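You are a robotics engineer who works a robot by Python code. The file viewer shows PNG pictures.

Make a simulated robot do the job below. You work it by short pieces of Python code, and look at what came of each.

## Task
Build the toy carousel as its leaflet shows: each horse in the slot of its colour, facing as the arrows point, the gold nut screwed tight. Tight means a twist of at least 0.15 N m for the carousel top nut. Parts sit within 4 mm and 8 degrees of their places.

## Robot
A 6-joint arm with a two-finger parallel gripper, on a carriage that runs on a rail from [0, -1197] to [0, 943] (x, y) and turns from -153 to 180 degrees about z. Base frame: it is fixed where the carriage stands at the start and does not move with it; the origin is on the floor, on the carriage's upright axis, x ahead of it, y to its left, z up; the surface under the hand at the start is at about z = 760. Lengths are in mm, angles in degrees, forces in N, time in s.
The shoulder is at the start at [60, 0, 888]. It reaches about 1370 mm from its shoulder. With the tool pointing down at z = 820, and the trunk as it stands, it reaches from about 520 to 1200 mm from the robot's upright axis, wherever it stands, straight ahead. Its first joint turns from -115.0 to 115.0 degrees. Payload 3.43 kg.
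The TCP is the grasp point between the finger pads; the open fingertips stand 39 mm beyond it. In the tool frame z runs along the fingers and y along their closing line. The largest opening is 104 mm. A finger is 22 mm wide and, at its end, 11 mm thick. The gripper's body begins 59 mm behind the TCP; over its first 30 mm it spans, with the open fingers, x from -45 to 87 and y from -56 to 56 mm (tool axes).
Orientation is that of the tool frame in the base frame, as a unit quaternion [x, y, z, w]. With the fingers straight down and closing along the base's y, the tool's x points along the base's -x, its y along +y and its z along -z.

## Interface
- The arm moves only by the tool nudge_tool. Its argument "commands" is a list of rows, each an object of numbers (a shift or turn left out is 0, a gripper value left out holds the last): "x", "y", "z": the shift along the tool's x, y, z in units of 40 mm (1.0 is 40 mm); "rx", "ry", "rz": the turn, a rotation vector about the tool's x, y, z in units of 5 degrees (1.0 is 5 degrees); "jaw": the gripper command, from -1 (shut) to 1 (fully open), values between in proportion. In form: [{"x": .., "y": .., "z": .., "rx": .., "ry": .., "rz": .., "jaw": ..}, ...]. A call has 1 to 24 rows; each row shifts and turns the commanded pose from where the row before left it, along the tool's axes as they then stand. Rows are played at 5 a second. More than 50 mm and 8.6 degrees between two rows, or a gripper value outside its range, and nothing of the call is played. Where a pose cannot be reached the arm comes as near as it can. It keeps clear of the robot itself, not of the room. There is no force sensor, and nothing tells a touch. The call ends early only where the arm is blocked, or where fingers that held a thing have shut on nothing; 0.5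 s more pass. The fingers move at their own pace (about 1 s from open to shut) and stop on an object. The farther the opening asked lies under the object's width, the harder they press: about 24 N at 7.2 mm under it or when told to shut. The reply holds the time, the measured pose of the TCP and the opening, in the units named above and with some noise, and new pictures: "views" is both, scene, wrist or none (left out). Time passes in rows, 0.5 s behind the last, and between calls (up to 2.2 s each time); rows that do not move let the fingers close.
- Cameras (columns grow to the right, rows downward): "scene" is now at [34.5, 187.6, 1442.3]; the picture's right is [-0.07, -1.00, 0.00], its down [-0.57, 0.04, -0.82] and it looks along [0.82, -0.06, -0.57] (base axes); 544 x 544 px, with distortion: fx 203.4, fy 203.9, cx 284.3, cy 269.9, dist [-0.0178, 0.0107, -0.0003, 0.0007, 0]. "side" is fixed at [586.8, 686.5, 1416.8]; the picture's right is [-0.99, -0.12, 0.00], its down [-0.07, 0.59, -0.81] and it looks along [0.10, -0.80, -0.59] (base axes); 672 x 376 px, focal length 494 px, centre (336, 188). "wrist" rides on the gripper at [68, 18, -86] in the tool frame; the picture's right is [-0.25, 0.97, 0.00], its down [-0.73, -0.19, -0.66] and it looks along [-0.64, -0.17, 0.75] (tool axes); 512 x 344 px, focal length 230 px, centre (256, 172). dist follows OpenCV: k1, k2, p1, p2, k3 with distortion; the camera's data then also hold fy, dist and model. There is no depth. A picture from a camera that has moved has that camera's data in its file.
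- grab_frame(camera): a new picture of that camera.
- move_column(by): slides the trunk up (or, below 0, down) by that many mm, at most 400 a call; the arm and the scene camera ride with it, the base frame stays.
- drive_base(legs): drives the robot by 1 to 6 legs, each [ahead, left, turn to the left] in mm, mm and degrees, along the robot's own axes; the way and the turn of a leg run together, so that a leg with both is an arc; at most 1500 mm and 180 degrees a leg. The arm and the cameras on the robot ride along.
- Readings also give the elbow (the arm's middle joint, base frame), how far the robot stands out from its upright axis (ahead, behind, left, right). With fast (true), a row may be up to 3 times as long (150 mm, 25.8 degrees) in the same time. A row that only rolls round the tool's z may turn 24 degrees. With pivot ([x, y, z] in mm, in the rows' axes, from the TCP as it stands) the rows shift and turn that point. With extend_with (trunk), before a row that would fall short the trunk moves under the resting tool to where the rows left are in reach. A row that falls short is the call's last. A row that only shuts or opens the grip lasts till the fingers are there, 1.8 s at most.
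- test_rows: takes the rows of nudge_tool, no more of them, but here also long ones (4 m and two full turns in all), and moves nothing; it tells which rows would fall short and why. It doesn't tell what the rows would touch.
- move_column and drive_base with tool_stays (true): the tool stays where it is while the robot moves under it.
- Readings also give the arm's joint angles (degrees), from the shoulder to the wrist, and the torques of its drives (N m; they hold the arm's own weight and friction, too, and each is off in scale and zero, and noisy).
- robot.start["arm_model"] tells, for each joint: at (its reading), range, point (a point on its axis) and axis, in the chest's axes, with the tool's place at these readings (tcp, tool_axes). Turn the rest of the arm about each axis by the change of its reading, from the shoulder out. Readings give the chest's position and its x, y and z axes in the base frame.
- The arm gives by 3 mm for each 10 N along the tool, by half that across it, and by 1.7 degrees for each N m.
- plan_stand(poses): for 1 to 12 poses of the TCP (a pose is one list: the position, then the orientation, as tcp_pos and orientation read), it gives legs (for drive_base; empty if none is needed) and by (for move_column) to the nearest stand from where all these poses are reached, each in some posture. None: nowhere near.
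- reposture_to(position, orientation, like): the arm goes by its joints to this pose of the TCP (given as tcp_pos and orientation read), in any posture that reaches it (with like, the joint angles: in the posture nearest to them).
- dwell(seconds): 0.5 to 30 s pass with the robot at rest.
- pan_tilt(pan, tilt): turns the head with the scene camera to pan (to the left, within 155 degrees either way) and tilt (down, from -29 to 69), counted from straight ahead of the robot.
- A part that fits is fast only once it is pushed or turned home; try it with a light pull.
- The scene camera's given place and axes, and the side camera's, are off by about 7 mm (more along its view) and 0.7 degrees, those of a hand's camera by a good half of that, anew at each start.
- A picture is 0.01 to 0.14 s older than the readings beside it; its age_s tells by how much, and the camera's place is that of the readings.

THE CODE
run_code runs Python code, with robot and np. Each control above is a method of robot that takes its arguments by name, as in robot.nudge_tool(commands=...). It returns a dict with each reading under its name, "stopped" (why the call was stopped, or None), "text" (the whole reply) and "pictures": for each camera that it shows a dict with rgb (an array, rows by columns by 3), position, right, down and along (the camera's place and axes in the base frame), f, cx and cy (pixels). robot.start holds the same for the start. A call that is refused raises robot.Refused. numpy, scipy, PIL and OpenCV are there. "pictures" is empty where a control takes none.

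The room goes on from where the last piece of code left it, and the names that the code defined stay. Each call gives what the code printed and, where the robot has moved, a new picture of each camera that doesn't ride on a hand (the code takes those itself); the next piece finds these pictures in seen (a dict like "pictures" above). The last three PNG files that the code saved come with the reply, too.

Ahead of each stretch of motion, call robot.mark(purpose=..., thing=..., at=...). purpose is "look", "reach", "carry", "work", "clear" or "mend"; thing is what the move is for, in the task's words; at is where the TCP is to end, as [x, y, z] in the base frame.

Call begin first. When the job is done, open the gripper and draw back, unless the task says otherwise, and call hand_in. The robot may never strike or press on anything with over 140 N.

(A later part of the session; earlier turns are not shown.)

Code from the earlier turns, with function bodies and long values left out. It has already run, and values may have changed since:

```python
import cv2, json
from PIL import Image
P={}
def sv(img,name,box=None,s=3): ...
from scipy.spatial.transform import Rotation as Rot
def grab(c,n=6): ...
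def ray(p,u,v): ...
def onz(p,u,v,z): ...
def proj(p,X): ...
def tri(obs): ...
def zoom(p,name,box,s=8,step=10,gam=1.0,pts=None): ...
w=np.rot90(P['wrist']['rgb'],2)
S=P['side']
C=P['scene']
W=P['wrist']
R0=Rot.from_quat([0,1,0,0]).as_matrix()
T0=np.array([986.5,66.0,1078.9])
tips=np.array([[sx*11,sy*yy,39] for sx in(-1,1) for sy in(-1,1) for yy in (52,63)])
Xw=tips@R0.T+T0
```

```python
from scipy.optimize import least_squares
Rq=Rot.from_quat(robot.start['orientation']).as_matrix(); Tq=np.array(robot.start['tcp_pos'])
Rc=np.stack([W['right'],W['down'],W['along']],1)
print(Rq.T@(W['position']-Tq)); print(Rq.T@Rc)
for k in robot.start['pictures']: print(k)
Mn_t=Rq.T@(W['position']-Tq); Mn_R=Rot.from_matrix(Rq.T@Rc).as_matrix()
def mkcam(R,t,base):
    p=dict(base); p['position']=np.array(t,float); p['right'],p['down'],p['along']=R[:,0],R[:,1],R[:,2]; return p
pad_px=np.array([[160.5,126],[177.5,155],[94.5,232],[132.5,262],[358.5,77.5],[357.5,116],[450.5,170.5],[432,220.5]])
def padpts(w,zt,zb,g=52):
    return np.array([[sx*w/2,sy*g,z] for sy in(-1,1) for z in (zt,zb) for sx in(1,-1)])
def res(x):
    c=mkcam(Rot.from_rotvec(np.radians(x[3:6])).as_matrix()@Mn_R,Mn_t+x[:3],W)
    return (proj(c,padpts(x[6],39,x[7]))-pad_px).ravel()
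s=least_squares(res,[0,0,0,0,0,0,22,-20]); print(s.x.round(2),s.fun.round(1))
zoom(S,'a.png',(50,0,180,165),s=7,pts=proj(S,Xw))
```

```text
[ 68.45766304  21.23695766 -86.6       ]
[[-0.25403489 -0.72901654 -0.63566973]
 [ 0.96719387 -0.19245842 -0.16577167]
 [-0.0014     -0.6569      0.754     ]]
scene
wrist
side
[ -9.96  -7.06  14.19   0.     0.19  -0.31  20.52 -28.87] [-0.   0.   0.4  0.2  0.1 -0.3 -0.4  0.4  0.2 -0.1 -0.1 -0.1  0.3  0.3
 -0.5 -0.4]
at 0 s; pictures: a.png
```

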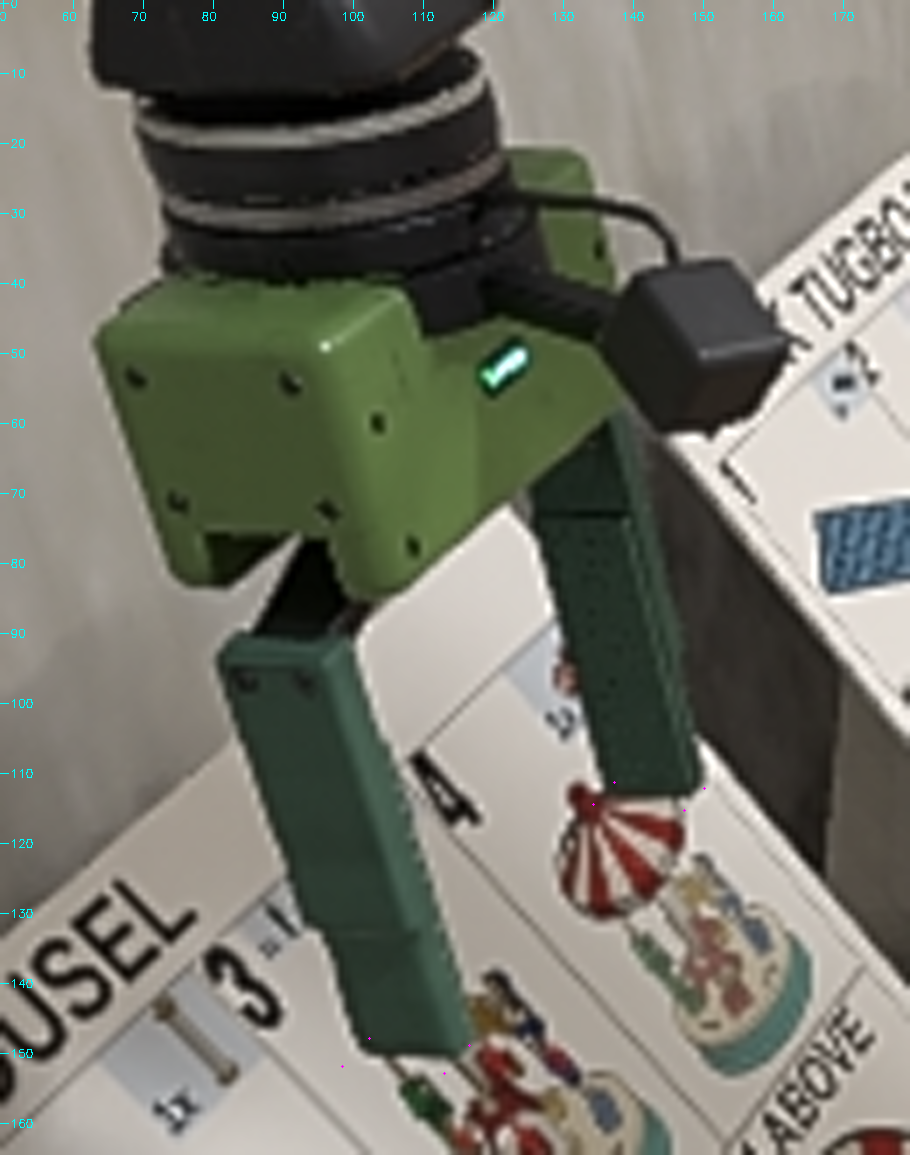

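```python
print(robot.start['pictures']['wrist']['position'])
M_t=Mn_t+s.x[:3]; M_R=Rot.from_rotvec(np.radians(s.x[3:6])).as_matrix()@Mn_R
Tc=np.array([986.5,66.0,1078.9]); Rcmd=R0.copy(); JAW=104.
LOG=[]; V={}
def Ryaw(a): return Rot.from_euler('z',a,degrees=True).as_matrix()@R0
def rows_from(poses,T=None,R=None):
    T=Tc.copy() if T is None else T; R=Rcmd.copy() if R is None else R; rows=[]
    for t,r,j in poses:
        d=R.T@(t-T)/40; w=np.degrees(Rot.from_matrix(R.T@r).as_rotvec())/5
        row={k:float(v) for k,v in zip(['x','y','z','rx','ry','rz'],list(d)+list(w)) if abs(v)>1e-7}
        if j is not None: row['jaw']=float(np.clip(j/52-1,-1,1))
        if not row: row={'x':0.0}
        rows.append(row); T=t;R=r
    return rows
def path(wps,R1=None,jaw=None,vmax=42,wmax=8.0,blend=35,rspan=(0,1),jspan=(0,1),nmin=1):
    # polyline with rounded corners, eased speed
    pts=[Tc.copy()]+[np.array(w,float) for w in wps]; dense=[pts[0]]
    for i in range(1,len(pts)-1):
        a,b,c=pts[i-1:i+2]; l1=np.linalg.norm(b-a); l2=np.linalg.norm(c-b); r=min(blend,l1/2,l2/2)
        p0=b-(b-a)/l1*r; p2=b+(c-b)/l2*r
        for t in np.linspace(0,1,20): dense.append((1-t)**2*p0+2*t*(1-t)*b+t*t*p2)
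    dense.append(pts[-1]); dense=np.array(dense); sl=np.r_[0,np.cumsum(np.linalg.norm(np.diff(dense,axis=0),axis=1))]; L=max(sl[-1],1e-9)
    R1=Rcmd if R1 is None else R1
    if np.isscalar(R1): w=np.array([0,0,np.radians(R1)])   # turn about the base's z by this many degrees
    else: w=Rot.from_matrix(R1@Rcmd.T).as_rotvec()
    ang=np.degrees(np.linalg.norm(w))
    u=np.linspace(0,1,801); fr=np.clip((u-rspan[0])/(rspan[1]-rspan[0]),0,1)
    cost=np.r_[0,np.cumsum(np.maximum(np.diff(u)*L/vmax,np.diff(fr)*ang/wmax)+1e-9)]
    n=nmin
    while True:
        v=np.minimum(1,np.minimum(np.arange(1,n+1),np.arange(n,0,-1))/2.5)
        if v.sum()>=cost[-1]: break
        n+=1
    uu=np.interp(np.cumsum(v)/v.sum()*cost[-1],cost,u); out=[]
    for k in uu:
        t=np.array([np.interp(k*L,sl,dense[:,i]) for i in range(3)]); f=np.clip((k-rspan[0])/(rspan[1]-rspan[0]),0,1)
        j=None
        if jaw is not None and k>=jspan[0]: j=jaw
        out.append((t,Rot.from_rotvec(w*f).as_matrix()@Rcmd,j))
    return out
def play(poses,**kw):
    global Tc,Rcmd,JAW,last
    for i in range(0,len(poses),24):
        ch=poses[i:i+24]
        r=robot.nudge_tool(commands=rows_from(ch),**kw); last=r
        Tc,Rcmd=ch[-1][0].copy(),ch[-1][1].copy()
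        for _,_,j in ch:
            if j is not None: JAW=j
        Rm=Rot.from_quat(r['orientation']).as_matrix()
        e=np.array(r['tcp_pos'])-Tc; er=np.degrees(Rot.from_matrix(Rm@Rcmd.T).as_rotvec())
        LOG.append(dict(T=Tc.copy(),R=Rcmd.copy(),e=e,er=er,r={k:v for k,v in r.items() if k!='pictures'}))
        print('t',r['time_s'],'cmd',Tc.round(1),'err',e.round(1),er.round(2),'gap',r['finger_gap'],'stop',r['stopped'],'\n  q',r['joint angles'],'tq',r['joint torques'])
        if r['stopped']: print(r['text']); break
    return r
def snap(name,n=4,others=('side',)):
    p=grab('wrist',n); p['T']=Tc.copy(); p['R']=Rcmd.copy(); p['Tm']=np.array(last['tcp_pos']); p['Rm']=Rot.from_quat(last['orientation']).as_matrix(); p['gap']=last['finger_gap']
    for c in others: p[c]=grab(c,n)
    V[name]=p; return p
last=robot.start
snap('v0',others=('side','scene'))
robot.mark(purpose='reach',thing='carousel column',at=[615,-125,903])
ps=path([[715,-74,1045]],jaw=80); print(len(ps))
r=play(ps); print(r['text'])
p=snap('v1',others=('side','scene')); print(p['position'],Rcmd.T@(p['position']-Tc))
zoom(p,'a.png',(0,0,512,344),s=2.5,step=20)
```

```text
[ 918.1   86.4 1165.9]
9
t 2.3 cmd [ 715.  -74. 1045.] err [-1.3  0.  -0.1] [ 0.   -0.11  0.11] gap 79.7 stop None 
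  q [6.6, 19.8, 0.0, 110.5, 0.1, 49.6, -6.6] tq [-1.42, -41.25, 1.71, -17.32, -0.18, 0.02, -0.21]
time_s: 2.3
tcp_pos: [713.7, -74.0, 1044.9]
orientation: [-0.001, 1.0, 0.0, 0.001]
finger_gap: 79.7
joint angles: [6.6, 19.8, 0.0, 110.5, 0.1, 49.6, -6.6]
joint torques: [-1.42, -41.25, 1.71, -17.32, -0.18, 0.02, -0.21]
elbow: [333.4, -31.7, 1522.1]
joints allow a turn about the tool's z of: [180.0, -160.0]
trunk travel left (down, up): [-503.0, 487.0]
robot x, y, heading: [1.9, -2.7, -0.1]
stands out: [777.0, 288.0, 1173.0, 1427.0]
chest position: [-0.6, -0.2, 887.4]
chest axes: [[1.0, 0.0001, -0.0001], [-0.0001, 1.0, 0.0], [0.0001, 0.0, 1.0]]
head pan, tilt: [-4.3, 35.0]
[ 645.4  -55.4 1131.6] [ 69.6  18.6 -86.6]
at 2 s; pictures: scene, side, a.png
```

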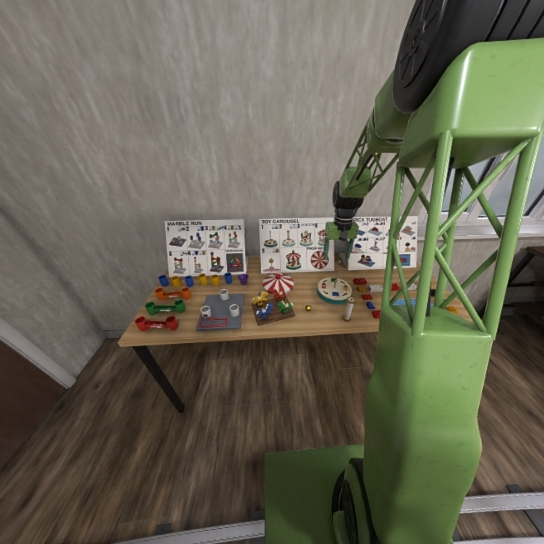

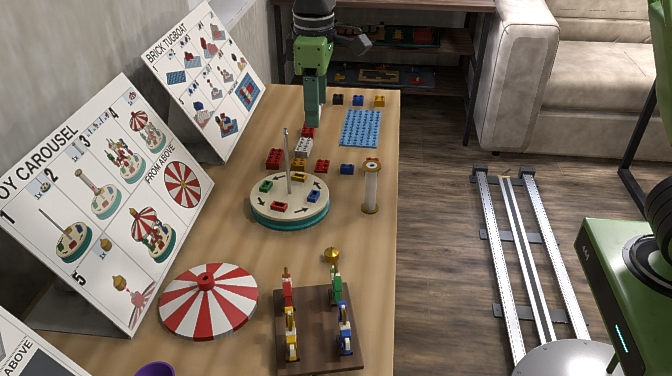

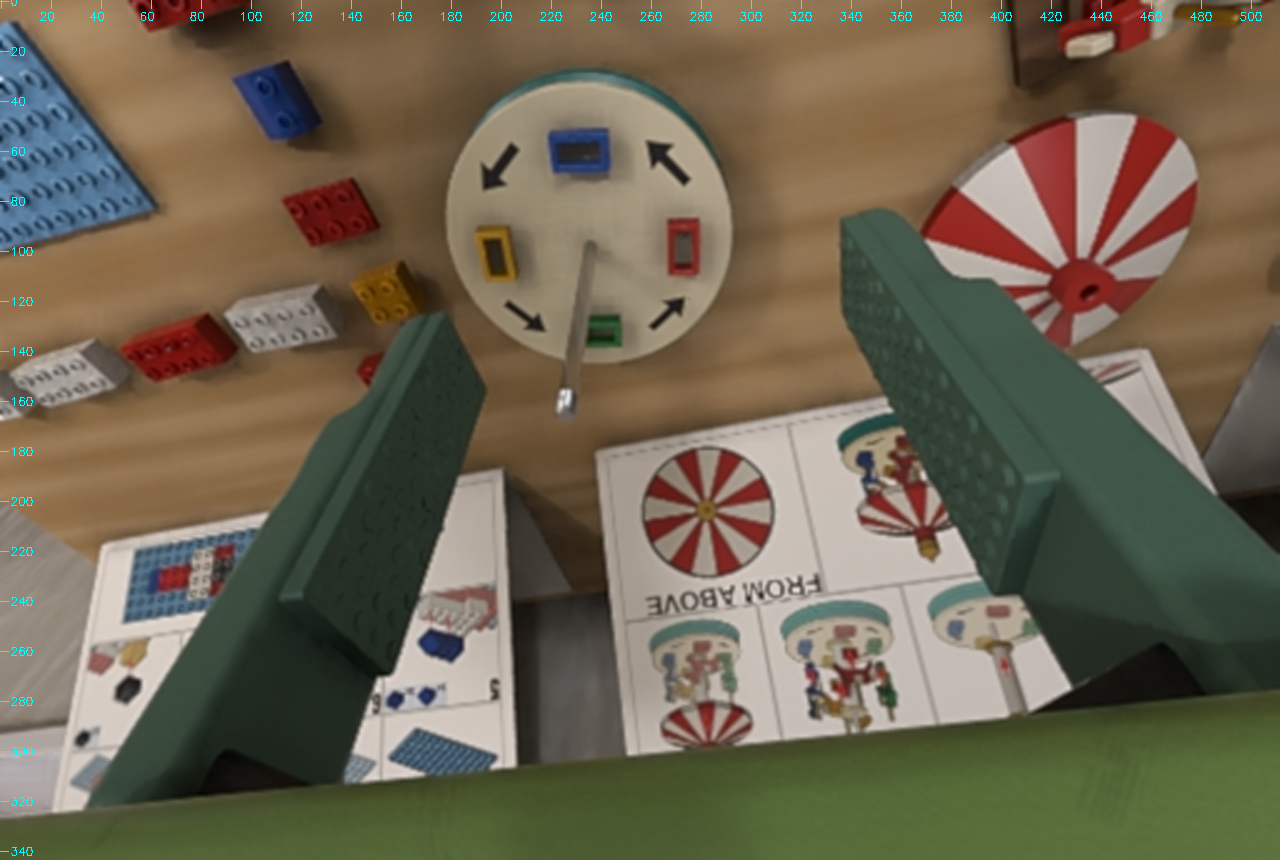

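```python
def wc(p,mt=None,mr=None,dT=None):
    mt=M_t if mt is None else mt; mr=M_R if mr is None else mr
    T,R=p['T'],p['R']
    d=p.get('d',None) if dT is None else dT
    if d is not None: T=T+d[:3]; R=Rot.from_rotvec(np.radians(d[3:])).as_matrix()@R
    return mkcam(R@mr,T+R@mt,p)
def toolcam(p): return mkcam(M_R,M_t,p)
def onplane(p,u,v,ax,val):
    o,d=ray(p,u,v); return o+d*(val-o[ax])/d[ax]
p=V['v1']; tc_=toolcam(p)
for uv,y in [((177.5,124.5),-40),((194,155.5),-40),((335.8,86.5),40),((336,124),40),((119.5,239),-40),((410,191),40)]: print(onplane(tc_,*uv,1,y).round(1))
w1=wc(p)
print('rod top',tri([(S,284.8,127.8),(w1,225.3,163.5)]))
print('rod foot',tri([(S,289.2,192.6),(w1,235.7,97)]))
print('canopy',tri([(S,205,277.5),(w1,435,116)]))
zoom(p,'a.png',(170,20,300,175),s=8)
zoom(p['scene'],'b.png',(305,200,385,330),s=9)
zoom(p['side'],'c.png',(270,0,390,140),s=8)
```

```text
[ 11.  -40.   33.9]
[ -9.5 -40.   33.7]
[11.1 40.  33.4]
[-10.   40.   35.3]
[ 10.7 -40.  -33.7]
[ 11.3  40.  -33.9]
rod top (array([ 780.45665866, -120.82089237,  953.04222492]), [array([1. , 0.9]), array([0.1, 2.8])])
rod foot (array([ 780.72557843, -121.04846913,  800.2901782 ]), [array([0.9, 0.4]), array([0.3, 1.5])])
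canopy (array([868.49771484, 148.24797585, 818.85496848]), [array([0., 0.]), array([-0. ,  0.1])])
at 2 s; pictures: a.png, b.png, c.png
```

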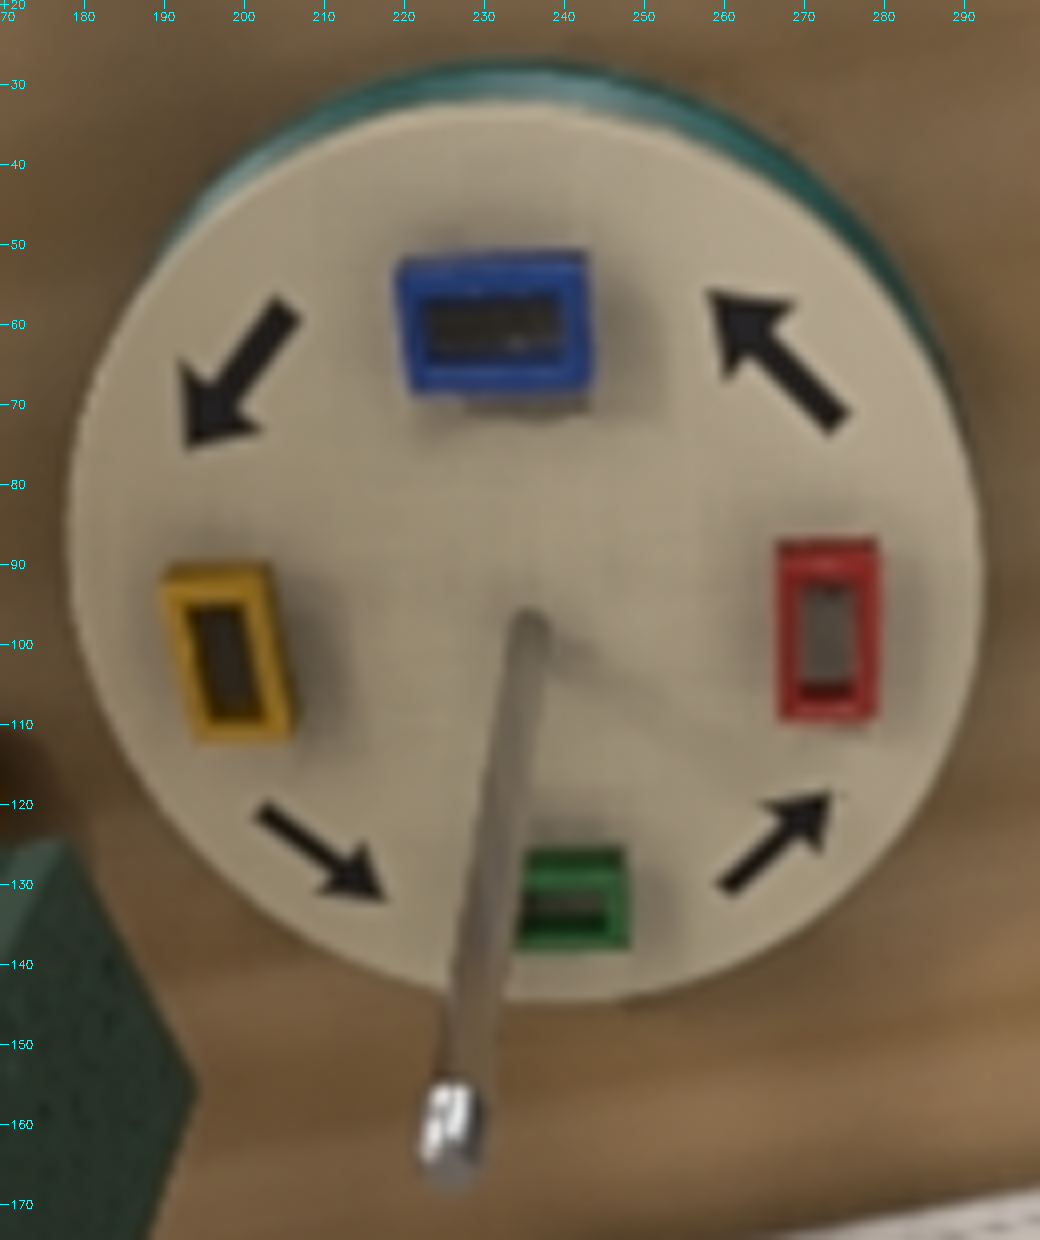

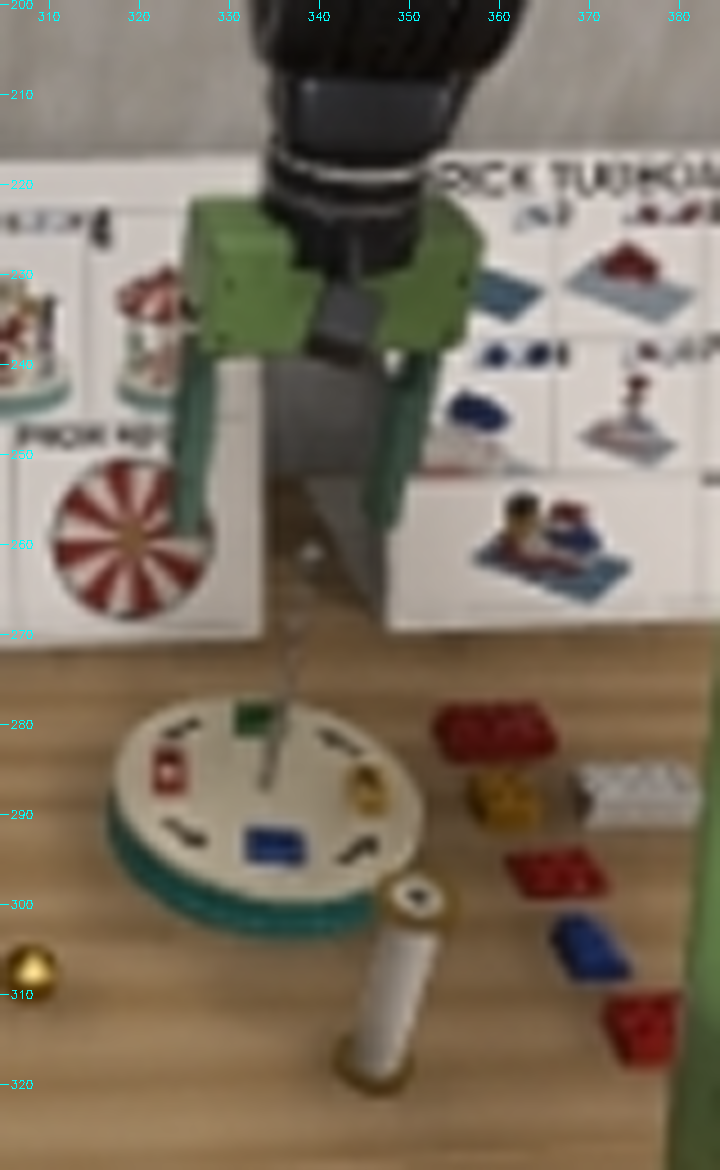

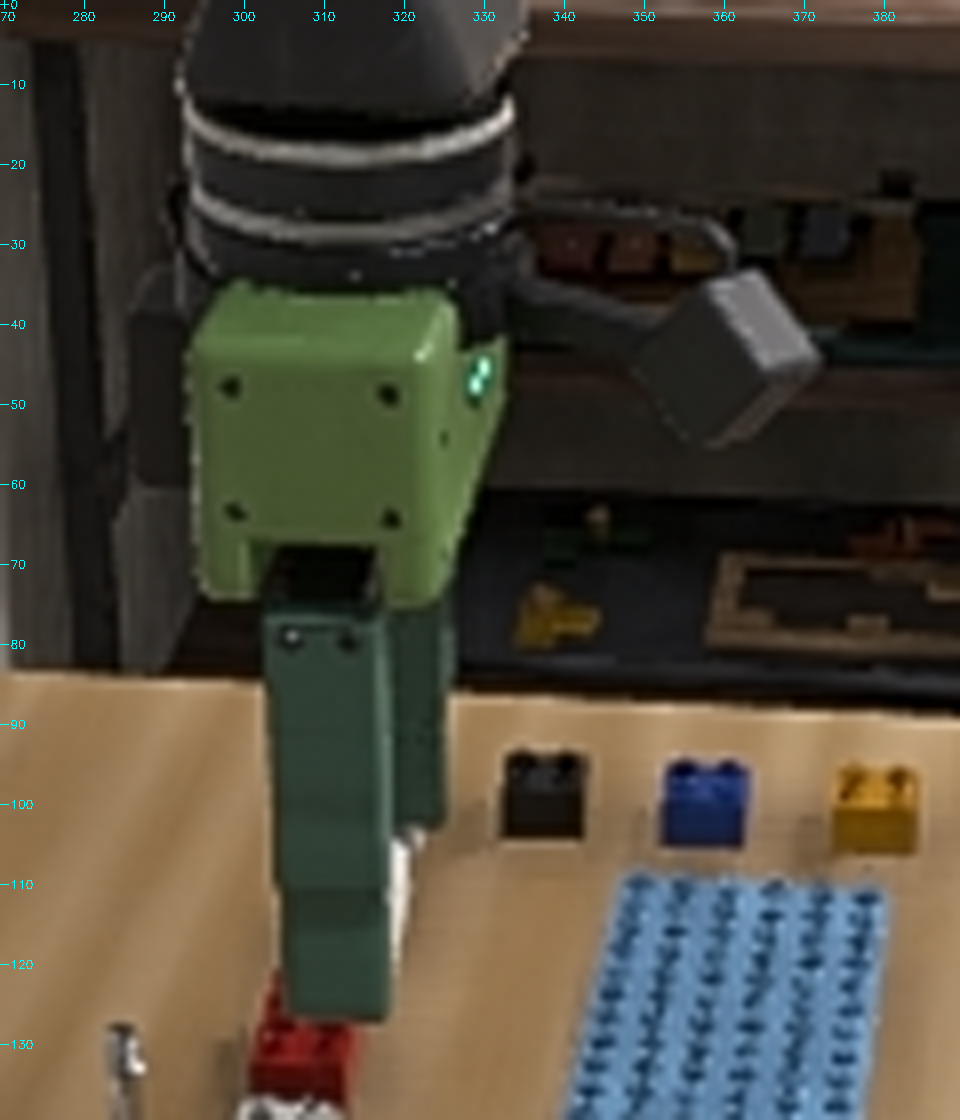

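```python
def zp(box,s,X,Y): return (box[0]+X/s-.5,box[1]+Y/s-.5)
A=lambda X,Y: zp((170,20),8,X,Y)
B=lambda X,Y: zp((240,120),8,X,Y)
Cc=lambda X,Y: zp((305,200),9,X,Y)
F=lambda X,Y: zp((0,0),2.5,X,Y)
OBS={
'rodtop':{'v1':A(451,1168),'S':B(362,70),'C':Cc(312,543)},
'arr_rb':{'v1':A(706,288),'S':B(553,704)},
'arr_by':{'v1':A(186,450),'S':B(592,488)},
'arr_yg':{'v1':A(388,902),'S':B(256,475)},
'arr_gr':{'v1':A(833,790),'S':B(194,686)},
'tail_rb':{'v1':A(839,424),'S':B(437,740)},
'tail_by':{'v1':A(290,305),'S':B(644,550)},
'tail_yg':{'v1':A(260,809),'S':B(361,447)},
'tail_gr':{'v1':A(723,890),'S':B(148,620)},
'sl_b':{'v1':A(493,330),'S':B(590,592),'C':Cc(275,842)},
'sl_r':{'v1':A(827,641),'S':B(313,673),'C':Cc(170,768)},
'sl_y':{'v1':A(225,663),'S':B(473,442),'C':Cc(368,786)},
'sl_g':{'v1':A(565,910),'S':B(208,516),'C':Cc(260,713)},
'canopy':{'v1':(435,116),'S':(204.8,277.4),'C':(277.5,275)},
'coltop':{'S':B(1054,362),'C':Cc(418,896)},
'leafR':{'v1':F(595,451),'S':(214.7,183),'v0':F(256,147),'C':Cc(264,638)},
'leafL':{'v1':F(1147,347),'S':(131.5,338.5),'C':(260.8,273.3)},
'tugL':{'v1':F(503,467),'S':(224.5,163.3),'v0':F(141,182),'C':Cc(386,632)},
'tray1':{'S':(346.2,282),'C':(294.7,314.8)},
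'tray2':{'S':(363,365.5),'C':(257.3,324)},
'tray3':{'S':(272.7,289.8),'v1':F(1030,88)},
'plate':{'S':B(793,200),'v1':F(160,208)},
}
# points on the tool seen by the fixed cameras: (view, cam, tool point, px)
TOBS=[('v0','S',[0,63,39],(109.3,150)),('v0','S',[0,-52,39],(142.3,112.7)),('v1','S',[0,51,34],zp((270,0),8,335,1020)),
 ('v0','C',[11,57.5,39],(281.8,225.3)),('v0','C',[11,-57.5,39],(305,224.7)),('v1','C',[11,45.5,34],Cc(186,536)),('v1','C',[11,-45.5,34],Cc(386,530))]
def adj(p,x): 
    R=np.stack([p['right'],p['down'],p['along']],1); R=Rot.from_matrix(R).as_matrix()
    return mkcam(R@Rot.from_rotvec(np.radians(x[3:6])).as_matrix(),p['position']+R@x[:3],p)
def BA(verbose=True):
    global S2,C2,PT
    names=list(OBS)
    cam0=lambda k: S if k=='S' else C if k=='C' else wc(V[k])
    X0=np.array([tri([(cam0(k),*uv) for k,uv in OBS[n].items()])[0] for n in names])
    def res(x):
        cams={'S':adj(S,x[:6]),'C':adj(C,x[6:12])}; X=x[12:].reshape(-1,3); out=[]
        for k in V: cams[k]=wc(V[k])
        for n,Xi in zip(names,X):
            for k,uv in OBS[n].items(): out+=list((proj(cams[k],Xi)[0]-uv)/.4)
        for v,k,pt,uv in TOBS: out+=list((proj(cams[k],V[v]['T']+V[v]['R']@np.array(pt))[0]-uv)/.7)
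        out+=list(x[:12]/np.array([7,7,20,.7,.7,.7]*2))
        return np.array(out)
    s=least_squares(res,np.r_[np.zeros(12),X0.ravel()],loss='soft_l1')
    S2=adj(S,s.x[:6]);C2=adj(C,s.x[6:12]);PT=dict(zip(names,s.x[12:].reshape(-1,3)))
    print(s.x[:12].round(2),np.sqrt(np.mean(s.fun**2)))
    for n in names: print(n,PT[n].round(1),{k:(proj({'S':S2,'C':C2}.get(k) or wc(V[k]),PT[n])[0]-uv).round(1).tolist() for k,uv in OBS[n].items()})
    print(s.fun[-26:-12].round(1))
BA()
```

```text
[-12.51   2.53  -5.17  -0.14   0.73   0.12  -5.82   2.06   1.27  -0.27
   0.75  -0.35] 0.5948933517401116
rodtop [ 783.3 -121.8  948.4] {'v1': [0.0, 0.1], 'S': [0.1, 0.0], 'C': [-0.1, 0.8]}
arr_rb [735.1 -77.5 793.9] {'v1': [-0.0, -0.1], 'S': [-0.2, -0.1]}
arr_by [ 737.6 -169.2  795.6] {'v1': [0.0, 0.1], 'S': [0.2, 0.1]}
arr_yg [ 830.5 -168.   793.1] {'v1': [0.0, 0.1], 'S': [0.1, 0.0]}
arr_gr [827.7 -75.5 793.3] {'v1': [-0.0, -0.4], 'S': [-0.5, -0.2]}
tail_rb [761.6 -60.9 793.1] {'v1': [-0.0, -0.0], 'S': [-0.1, -0.0]}
tail_by [ 720.6 -143.3  795.4] {'v1': [-0.0, -0.0], 'S': [-0.1, -0.0]}
tail_yg [ 804.7 -184.9  792.8] {'v1': [0.0, 0.1], 'S': [0.1, 0.0]}
tail_gr [ 844.9 -101.6  792.6] {'v1': [-0.0, -0.0], 'S': [-0.0, -0.0]}
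sl_b [ 730.2 -111.2  804.3] {'v1': [-0.0, -0.1], 'S': [-0.1, 0.1], 'C': [0.1, -0.3]}
sl_r [794.  -70.3 803.8] {'v1': [-0.0, 0.0], 'S': [0.1, 0.1], 'C': [-0.0, -0.3]}
sl_y [ 771.3 -175.3  803.7] {'v1': [0.0, 0.0], 'S': [0.1, 0.1], 'C': [0.1, -0.3]}
sl_g [ 834.4 -131.1  805.4] {'v1': [-0.0, 0.1], 'S': [0.1, 0.1], 'C': [-0.2, 0.0]}
canopy [871.6 151.1 814.9] {'v1': [0.0, 0.2], 'S': [0.2, 0.1], 'C': [0.2, 0.1]}
coltop [ 614.6 -132.4  870.8] {'S': [-0.0, -0.0], 'C': [-0.0, 0.1]}
leafR [ 965.9 -178.9  762.3] {'v1': [0.2, 0.0], 'S': [0.1, 0.2], 'v0': [-0.2, 0.1], 'C': [0.0, -0.0]}
leafL [970.  241.7 759.6] {'v1': [-0.0, 0.1], 'S': [0.1, 0.1], 'C': [-0.0, -0.2]}
tugL [ 965.6 -262.7  762.5] {'v1': [-0.1, 0.6], 'S': [1.0, -0.4], 'v0': [1.3, -0.2], 'C': [0.6, 0.1]}
tray1 [642.5  89.3 766.1] {'S': [0.0, 0.0], 'C': [0.0, -0.1]}
tray2 [602.2 252.4 765. ] {'S': [-0.1, -0.1], 'C': [-0.2, 0.3]}
tray3 [767.3 124.2 768.8] {'S': [-0.2, -0.1], 'v1': [-0.0, -0.1]}
plate [ 705.3 -372.   766.7] {'S': [-0.4, -0.0], 'v1': [-0.0, -0.1]}
[-1.4 -0.1 -0.1 -0.2  0.6 -0.2  0.1  0.3 -0.1  0.5 -0.4 -0.2 -0.4 -0.4]
at 2 s; pictures: none, as the robot has not moved
```

```python
robot.mark(purpose='reach',thing='carousel column',at=[614.6,-132.4,882])
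r=play(path([[614.6,-132.4,960],[614.6,-132.4,925]],jaw=64))
p=snap('v2',others=('side','scene'))
zoom(p,'a.png',(0,0,512,344),s=2.5,step=20,pts=proj(wc(p),np.array(list(PT.values()))))
zoom(p,'b.png',(170,10,320,150),s=8)
zoom(p,'c.png',(190,140,340,310),s=7)
```

```text
t 3.6 cmd [ 614.6 -132.4  925. ] err [13.2 10.6 47. ] [ 0.11 -0.23  0.  ] gap 64.1 stop None 
  q [12.3, 18.9, 0.0, 124.1, 0.2, 36.8, -12.4] tq [-3.36, -37.47, 1.09, -14.55, 0.18, 0.12, -0.27]
at 4 s; pictures: scene, side, a.png, b.png, c.png
```

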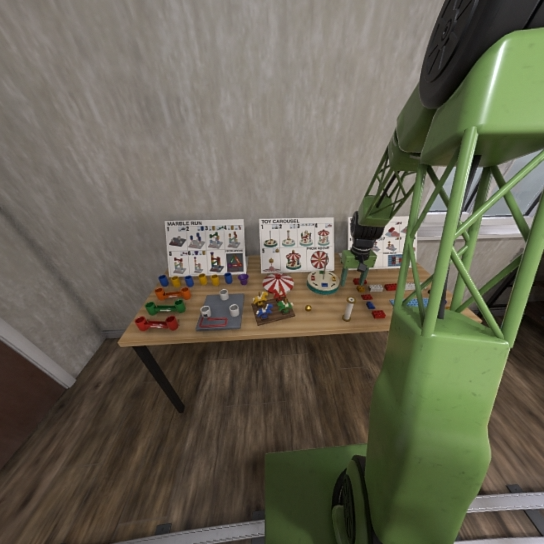

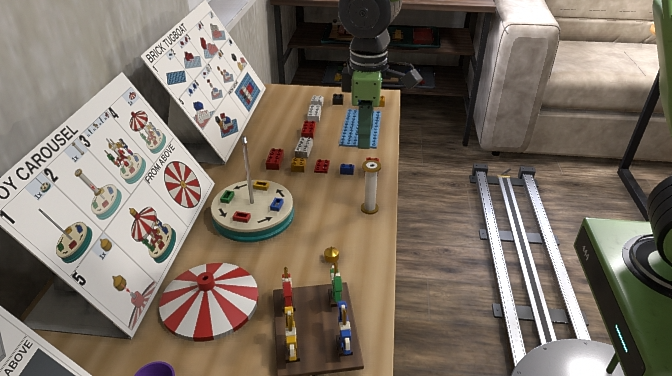

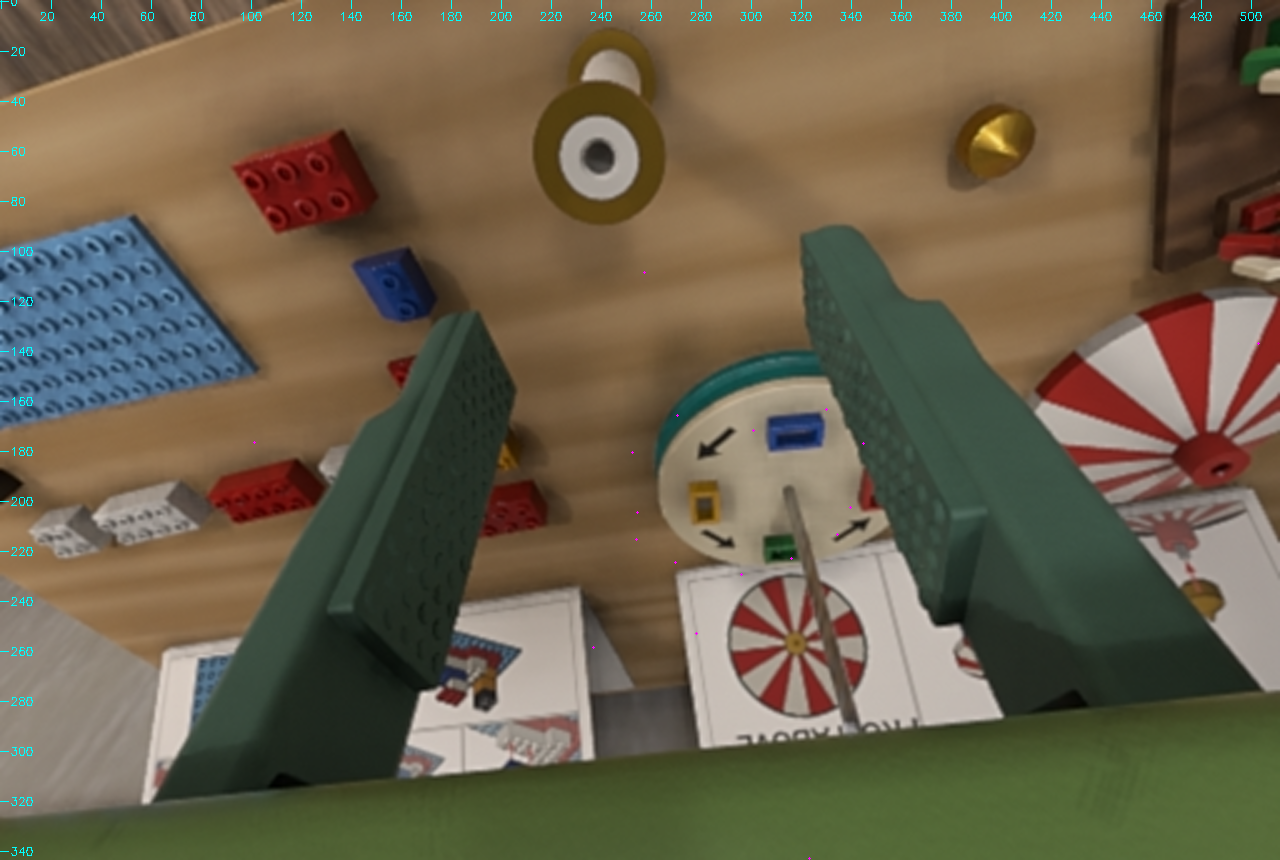

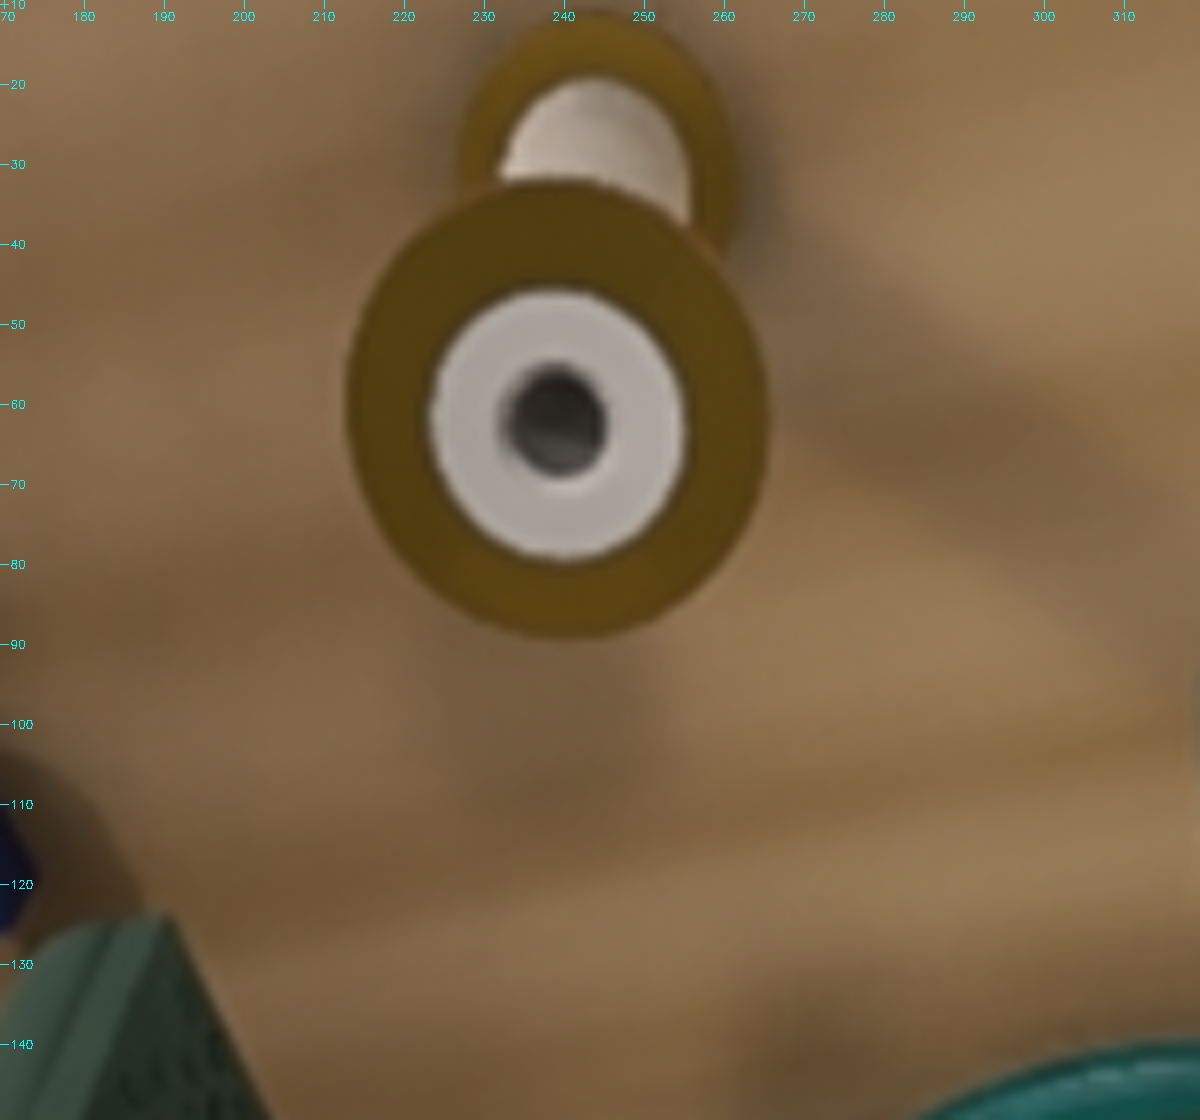

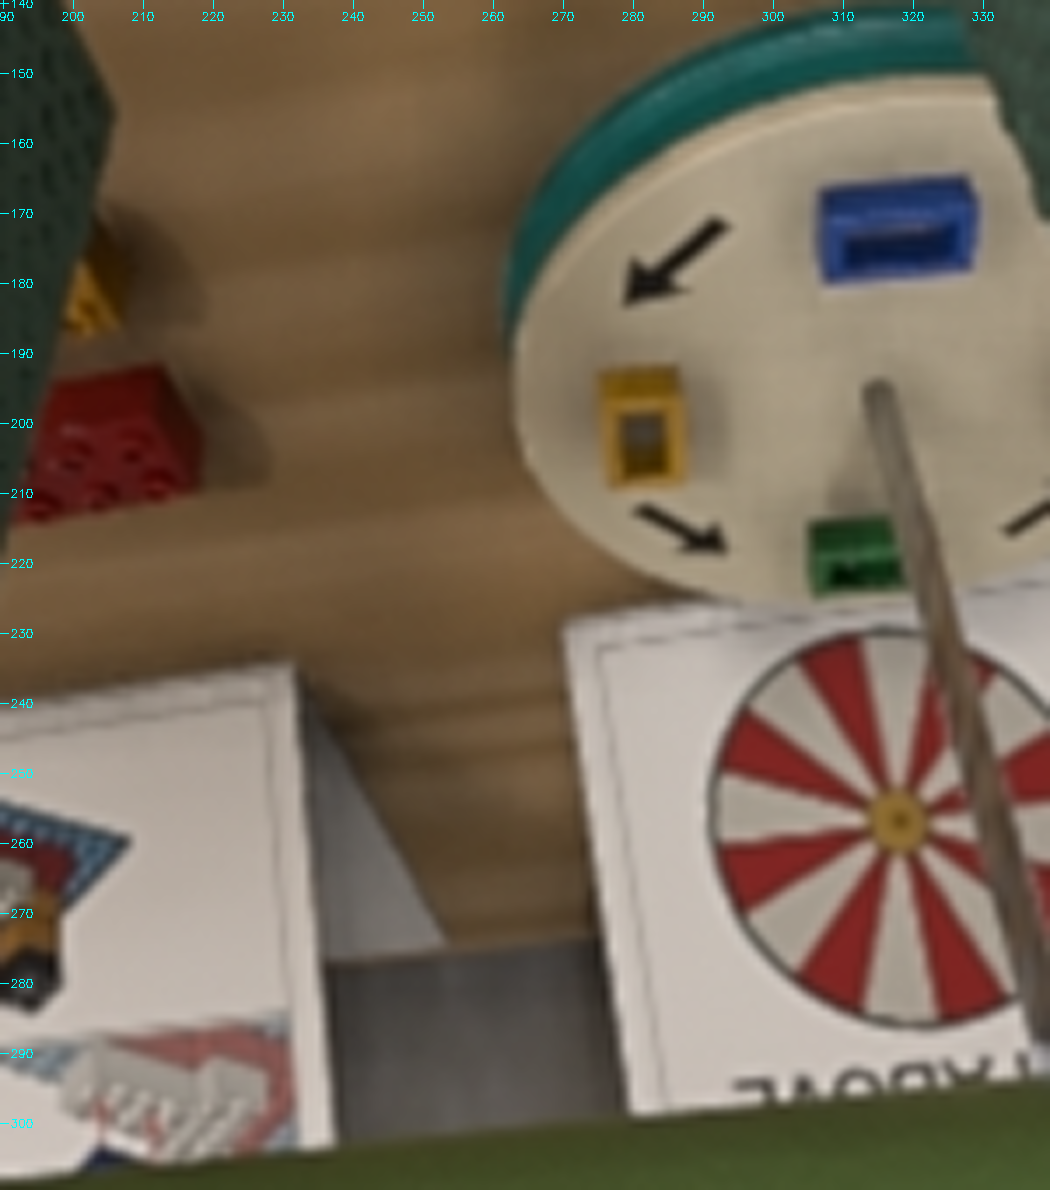

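```python
print(last['text'])
print({k:v for k,v in last.items() if k not in('text','pictures')})
p=V['v2']; print(p['position'])
zoom(p['side'],'a.png',(190,110,400,260),s=6)
zoom(p['scene'],'b.png',(280,200,400,330),s=8)
print(tri([(S2,245.5,137),(C2,326.3,253.5)]))
print(onz(S2,251,202,794))
```

```text
time_s: 3.6
tcp_pos: [627.8, -121.8, 972.0]
orientation: [0.0, 1.0, 0.001, 0.002]
finger_gap: 64.1
joint angles: [12.3, 18.9, 0.0, 124.1, 0.2, 36.8, -12.4]
joint torques: [-3.36, -37.47, 1.09, -14.55, 0.18, 0.12, -0.27]
elbow: [319.0, -57.8, 1528.0]
out of reach, approached as far as the arm can: row 4 (row 4: the arm would meet the robot's body; short by 4.0 mm and 0.0 degrees)
joints allow a turn about the tool's z of: [0.0, -160.0]
trunk travel left (down, up): [-503.0, 487.0]
robot x, y, heading: [1.9, -2.7, -0.1]
stands out: [695.0, 289.0, 1173.0, 1427.0]
chest position: [-0.7, -0.2, 887.5]
chest axes: [[1.0, 0.0001, 0.0002], [-0.0001, 1.0, -0.0001], [-0.0002, 0.0001, 1.0]]
head pan, tilt: [-4.3, 35.0]
{'stopped': None, 'time_s': 3.6, 'tcp_pos': [627.8, -121.8, 972.0], 'orientation': [0.0, 1.0, 0.001, 0.002], 'finger_gap': 64.1, 'joint angles': [12.3, 18.9, 0.0, 124.1, 0.2, 36.8, -12.4], 'joint torques': [-3.36, -37.47, 1.09, -14.55, 0.18, 0.12, -0.27], 'elbow': [319.0, -57.8, 1528.0], 'out of reach, approached as far as the arm can': "row 4 (row 4: the arm would meet the robot's body; short by 4.0 mm and 0.0 degrees)", "joints allow a turn about the tool's z of": [0.0, -160.0], 'trunk travel left (down, up)': [-503.0, 487.0], 'robot x, y, heading': [1.9, -2.7, -0.1], 'stands out': [695.0, 289.0, 1173.0, 1427.0], 'chest position': [-0.7, -0.2, 887.5], 'chest axes': [[1.0, 0.0001, 0.0002], [-0.0001, 1.0, -0.0001], [-0.0002, 0.0001, 1.0]], 'head pan, tilt': [-4.3,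 35.0]}
[ 560.1 -104.6 1057.9]
(array([849.32258027, -79.94226946, 948.38020545]), [array([0.1, 0.3]), array([ 0. , -0.1])])
[854.60200577 -81.52368342 794.        ]
at 4 s; pictures: a.png, b.png
```

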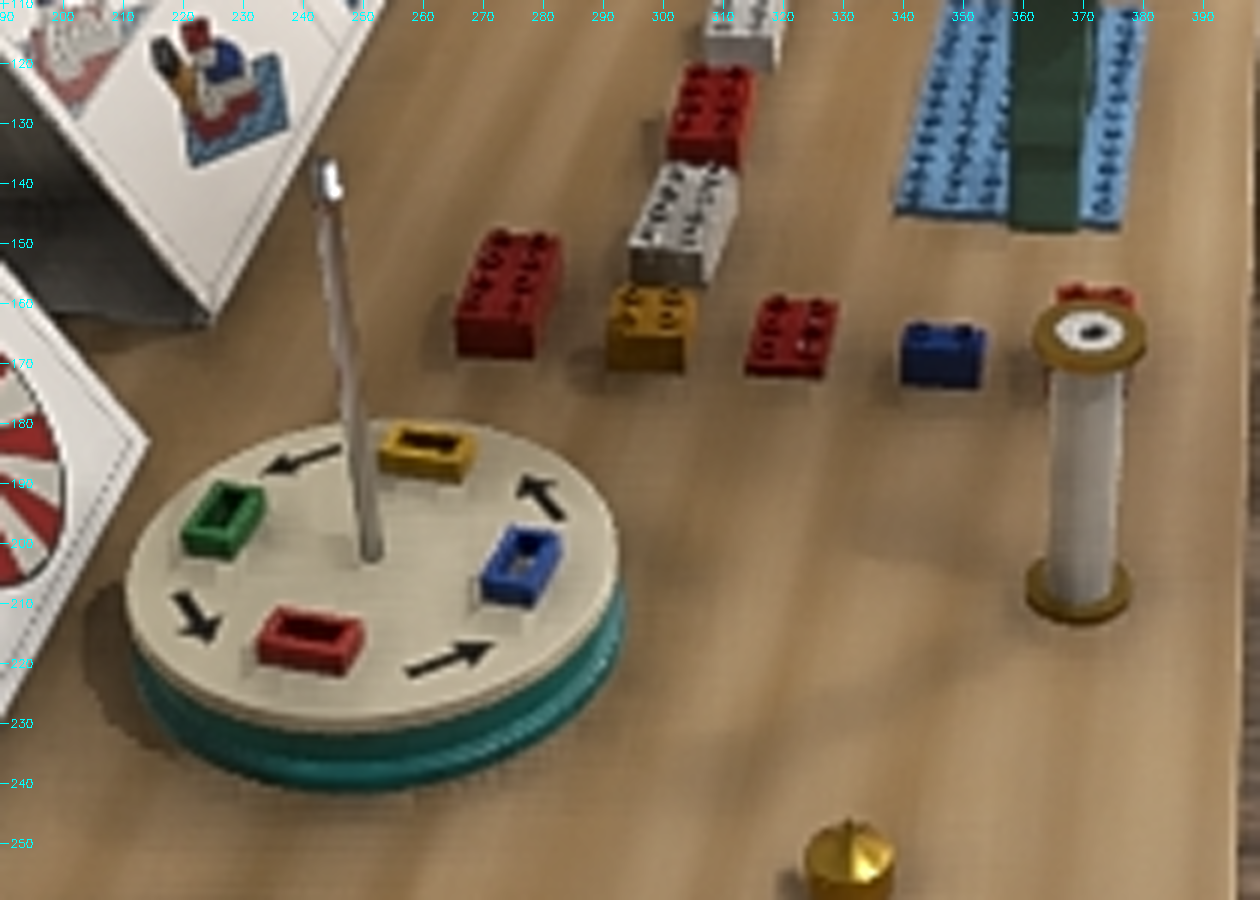

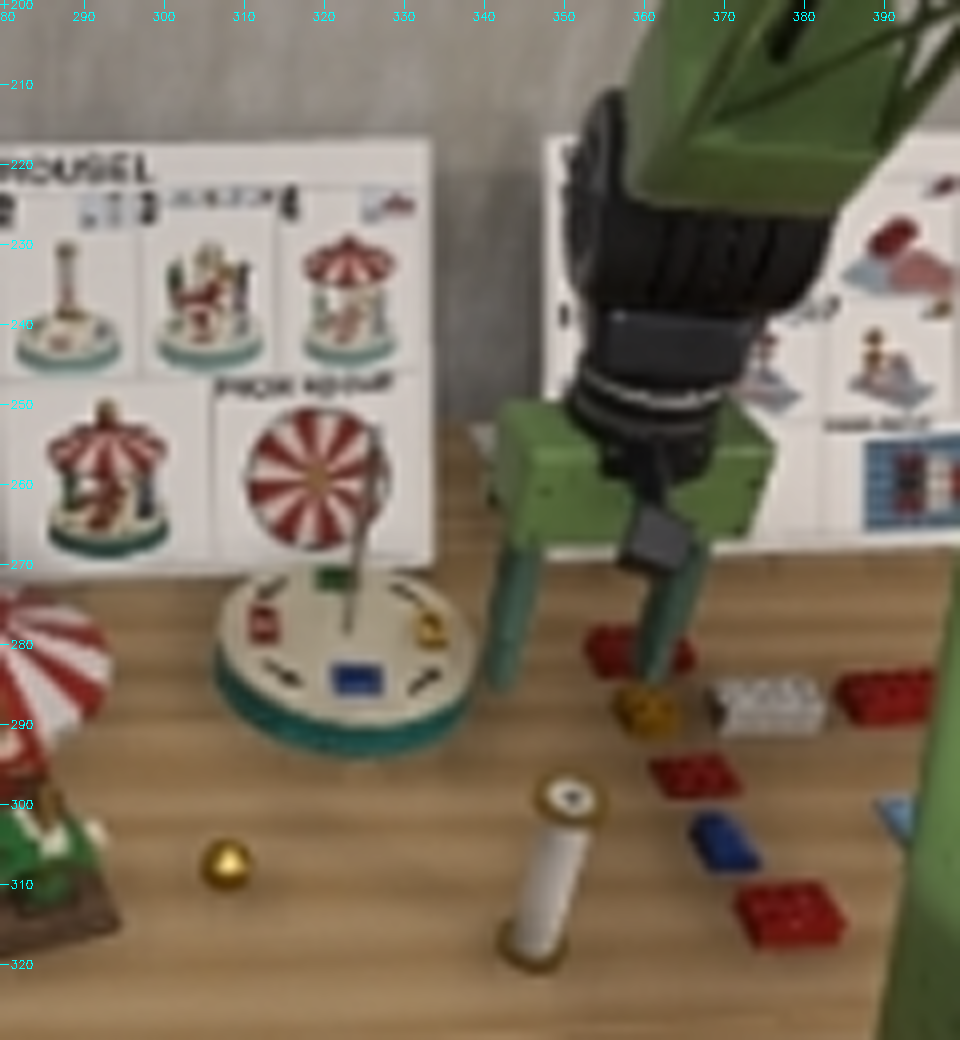

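```python
Tc=np.array([715,-74,1045.]); ps=path([[614.6,-132.4,960],[614.6,-132.4,925]],jaw=64)
print([q[0].round(1) for q in ps])
Tc=np.array(last['tcp_pos']); V['v2']['T']=Tc.copy()
def test(poses):
    r=robot.test_rows(commands=rows_from([(np.array(t,float),R,None) for t,R,*_ in poses])); return r['text']
for yaw in [0,20,45,90,-20,-45,-90]:
    print(yaw,test([([614.6,-132.4,930],Ryaw(yaw)),([614.6,-132.4,882],Ryaw(yaw))]))
q=lambda T,R: list(map(float,T))+list(map(float,Rot.from_matrix(R).as_quat()))
print(robot.plan_stand(poses=[q([614.6,-132.4,882],Ryaw(0)),q([614.6,-132.4,960],Ryaw(0)),q([852,-80,1080],Ryaw(0))]))
```

```text
[array([ 703.8,  -80.5, 1035.5]), array([ 681.4,  -93.5, 1016.6]), array([ 653.5, -109.8,  992.9]), array([ 625.5, -126.1,  969.2]), array([ 614.6, -132.4,  941. ]), array([ 614.6, -132.4,  925. ])]
0 would fall short: row 1, 2 (row 1: the arm would meet the robot's body; short by 45.0 mm and 0.0 degrees; the last pose is in reach with the trunk moved by 50.0 mm; with extend_with the robot looks for a place from which the rows are in reach)
20 would fall short: row 1, 2 (row 1: the arm would meet the robot's body; short by 45.0 mm and 20.0 degrees; the last pose is in reach with the trunk moved by 50.0 mm; with extend_with the robot looks for a place from which the rows are in reach)
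45 would fall short: row 1, 2 (row 1: the arm would meet the robot's body; short by 45.0 mm and 45.0 degrees; the last pose is in reach with the trunk moved by 50.0 mm; with extend_with the robot looks for a place from which the rows are in reach)
90 would fall short: row 1, 2 (row 1: the arm would meet the robot's body; short by 45.0 mm and 90.0 degrees; the last pose is in reach with the trunk moved by 50.0 mm; with extend_with the robot looks for a place from which the rows are in reach)
-20 would fall short: row 1, 2 (row 1: the arm would meet the robot's body; short by 45.0 mm and 20.0 degrees; the last pose is in reach with the trunk moved by 50.0 mm; with extend_with the robot looks for a place from which the rows are in reach)
-45 would fall short: row 1, 2 (row 1: the arm would meet the robot's body; short by 45.0 mm and 45.0 degrees; the last pose is in reach with the trunk moved by 50.0 mm; with extend_with the robot looks for a place from which the rows are in reach)
-90 would fall short: row 1, 2 (row 1: the arm would meet the robot's body; short by 45.0 mm and 90.0 degrees; the last pose is in reach with the trunk moved by 50.0 mm; with extend_with the robot looks for a place from which the rows are in reach)
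{'stopped': None, 'text': 'legs: []\nby: 100.0', 'legs': [], 'by': 100.0, 'pictures': {}}
at 4 s; pictures: scene, side
```

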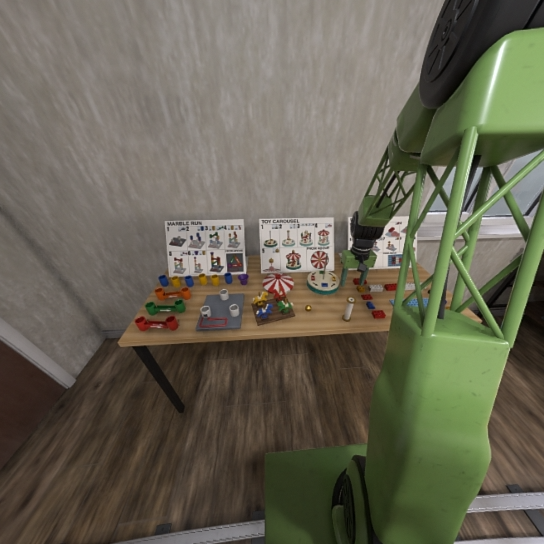

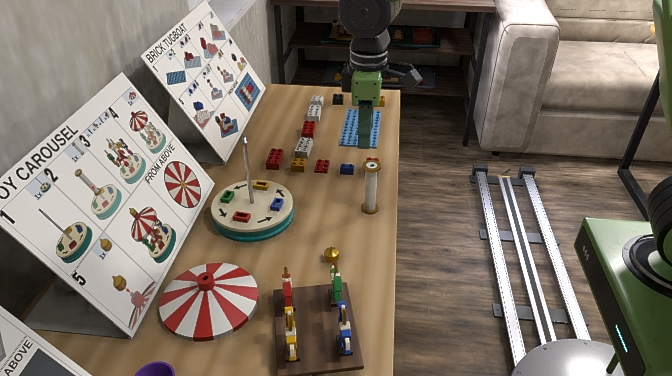

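```python
def qp(T,R): return list(map(float,T))+list(map(float,Rot.from_matrix(R).as_quat()))
job=[([614.6,-132.4,882],0),([614.6,-132.4,930],0),([627.8,-121.8,972],0),([700,-110,1040],0),([852,-80,1090],0),([660,135,830],100),([640,230,830],-80),([750,160,830],100),([676,22,783],0),([872,151,830],0),([800,-70,860],80),([905,-90,860],-100)]
for dz in [50,100,130,160,200,300]:
    print(dz,robot.plan_stand(poses=[qp(np.array(t)-[0,0,dz],Ryaw(y)) for t,y in job])['text'].replace('\n',' '))
```

```text
50 legs: [[0.0, 75.3, 0.0]] by: 100.0
100 legs: [[0.0, 75.3, 0.0]] by: 100.0
130 legs: [[0.0, 75.3, 0.0]] by: 100.0
160 legs: [[0.0, 75.3, 0.0]] by: 100.0
200 legs: [[0.0, 75.3, 0.0]] by: 100.0
300 legs: [[0.0, 75.3, 0.0]] by: 100.0
at 4 s; pictures: scene, side
```

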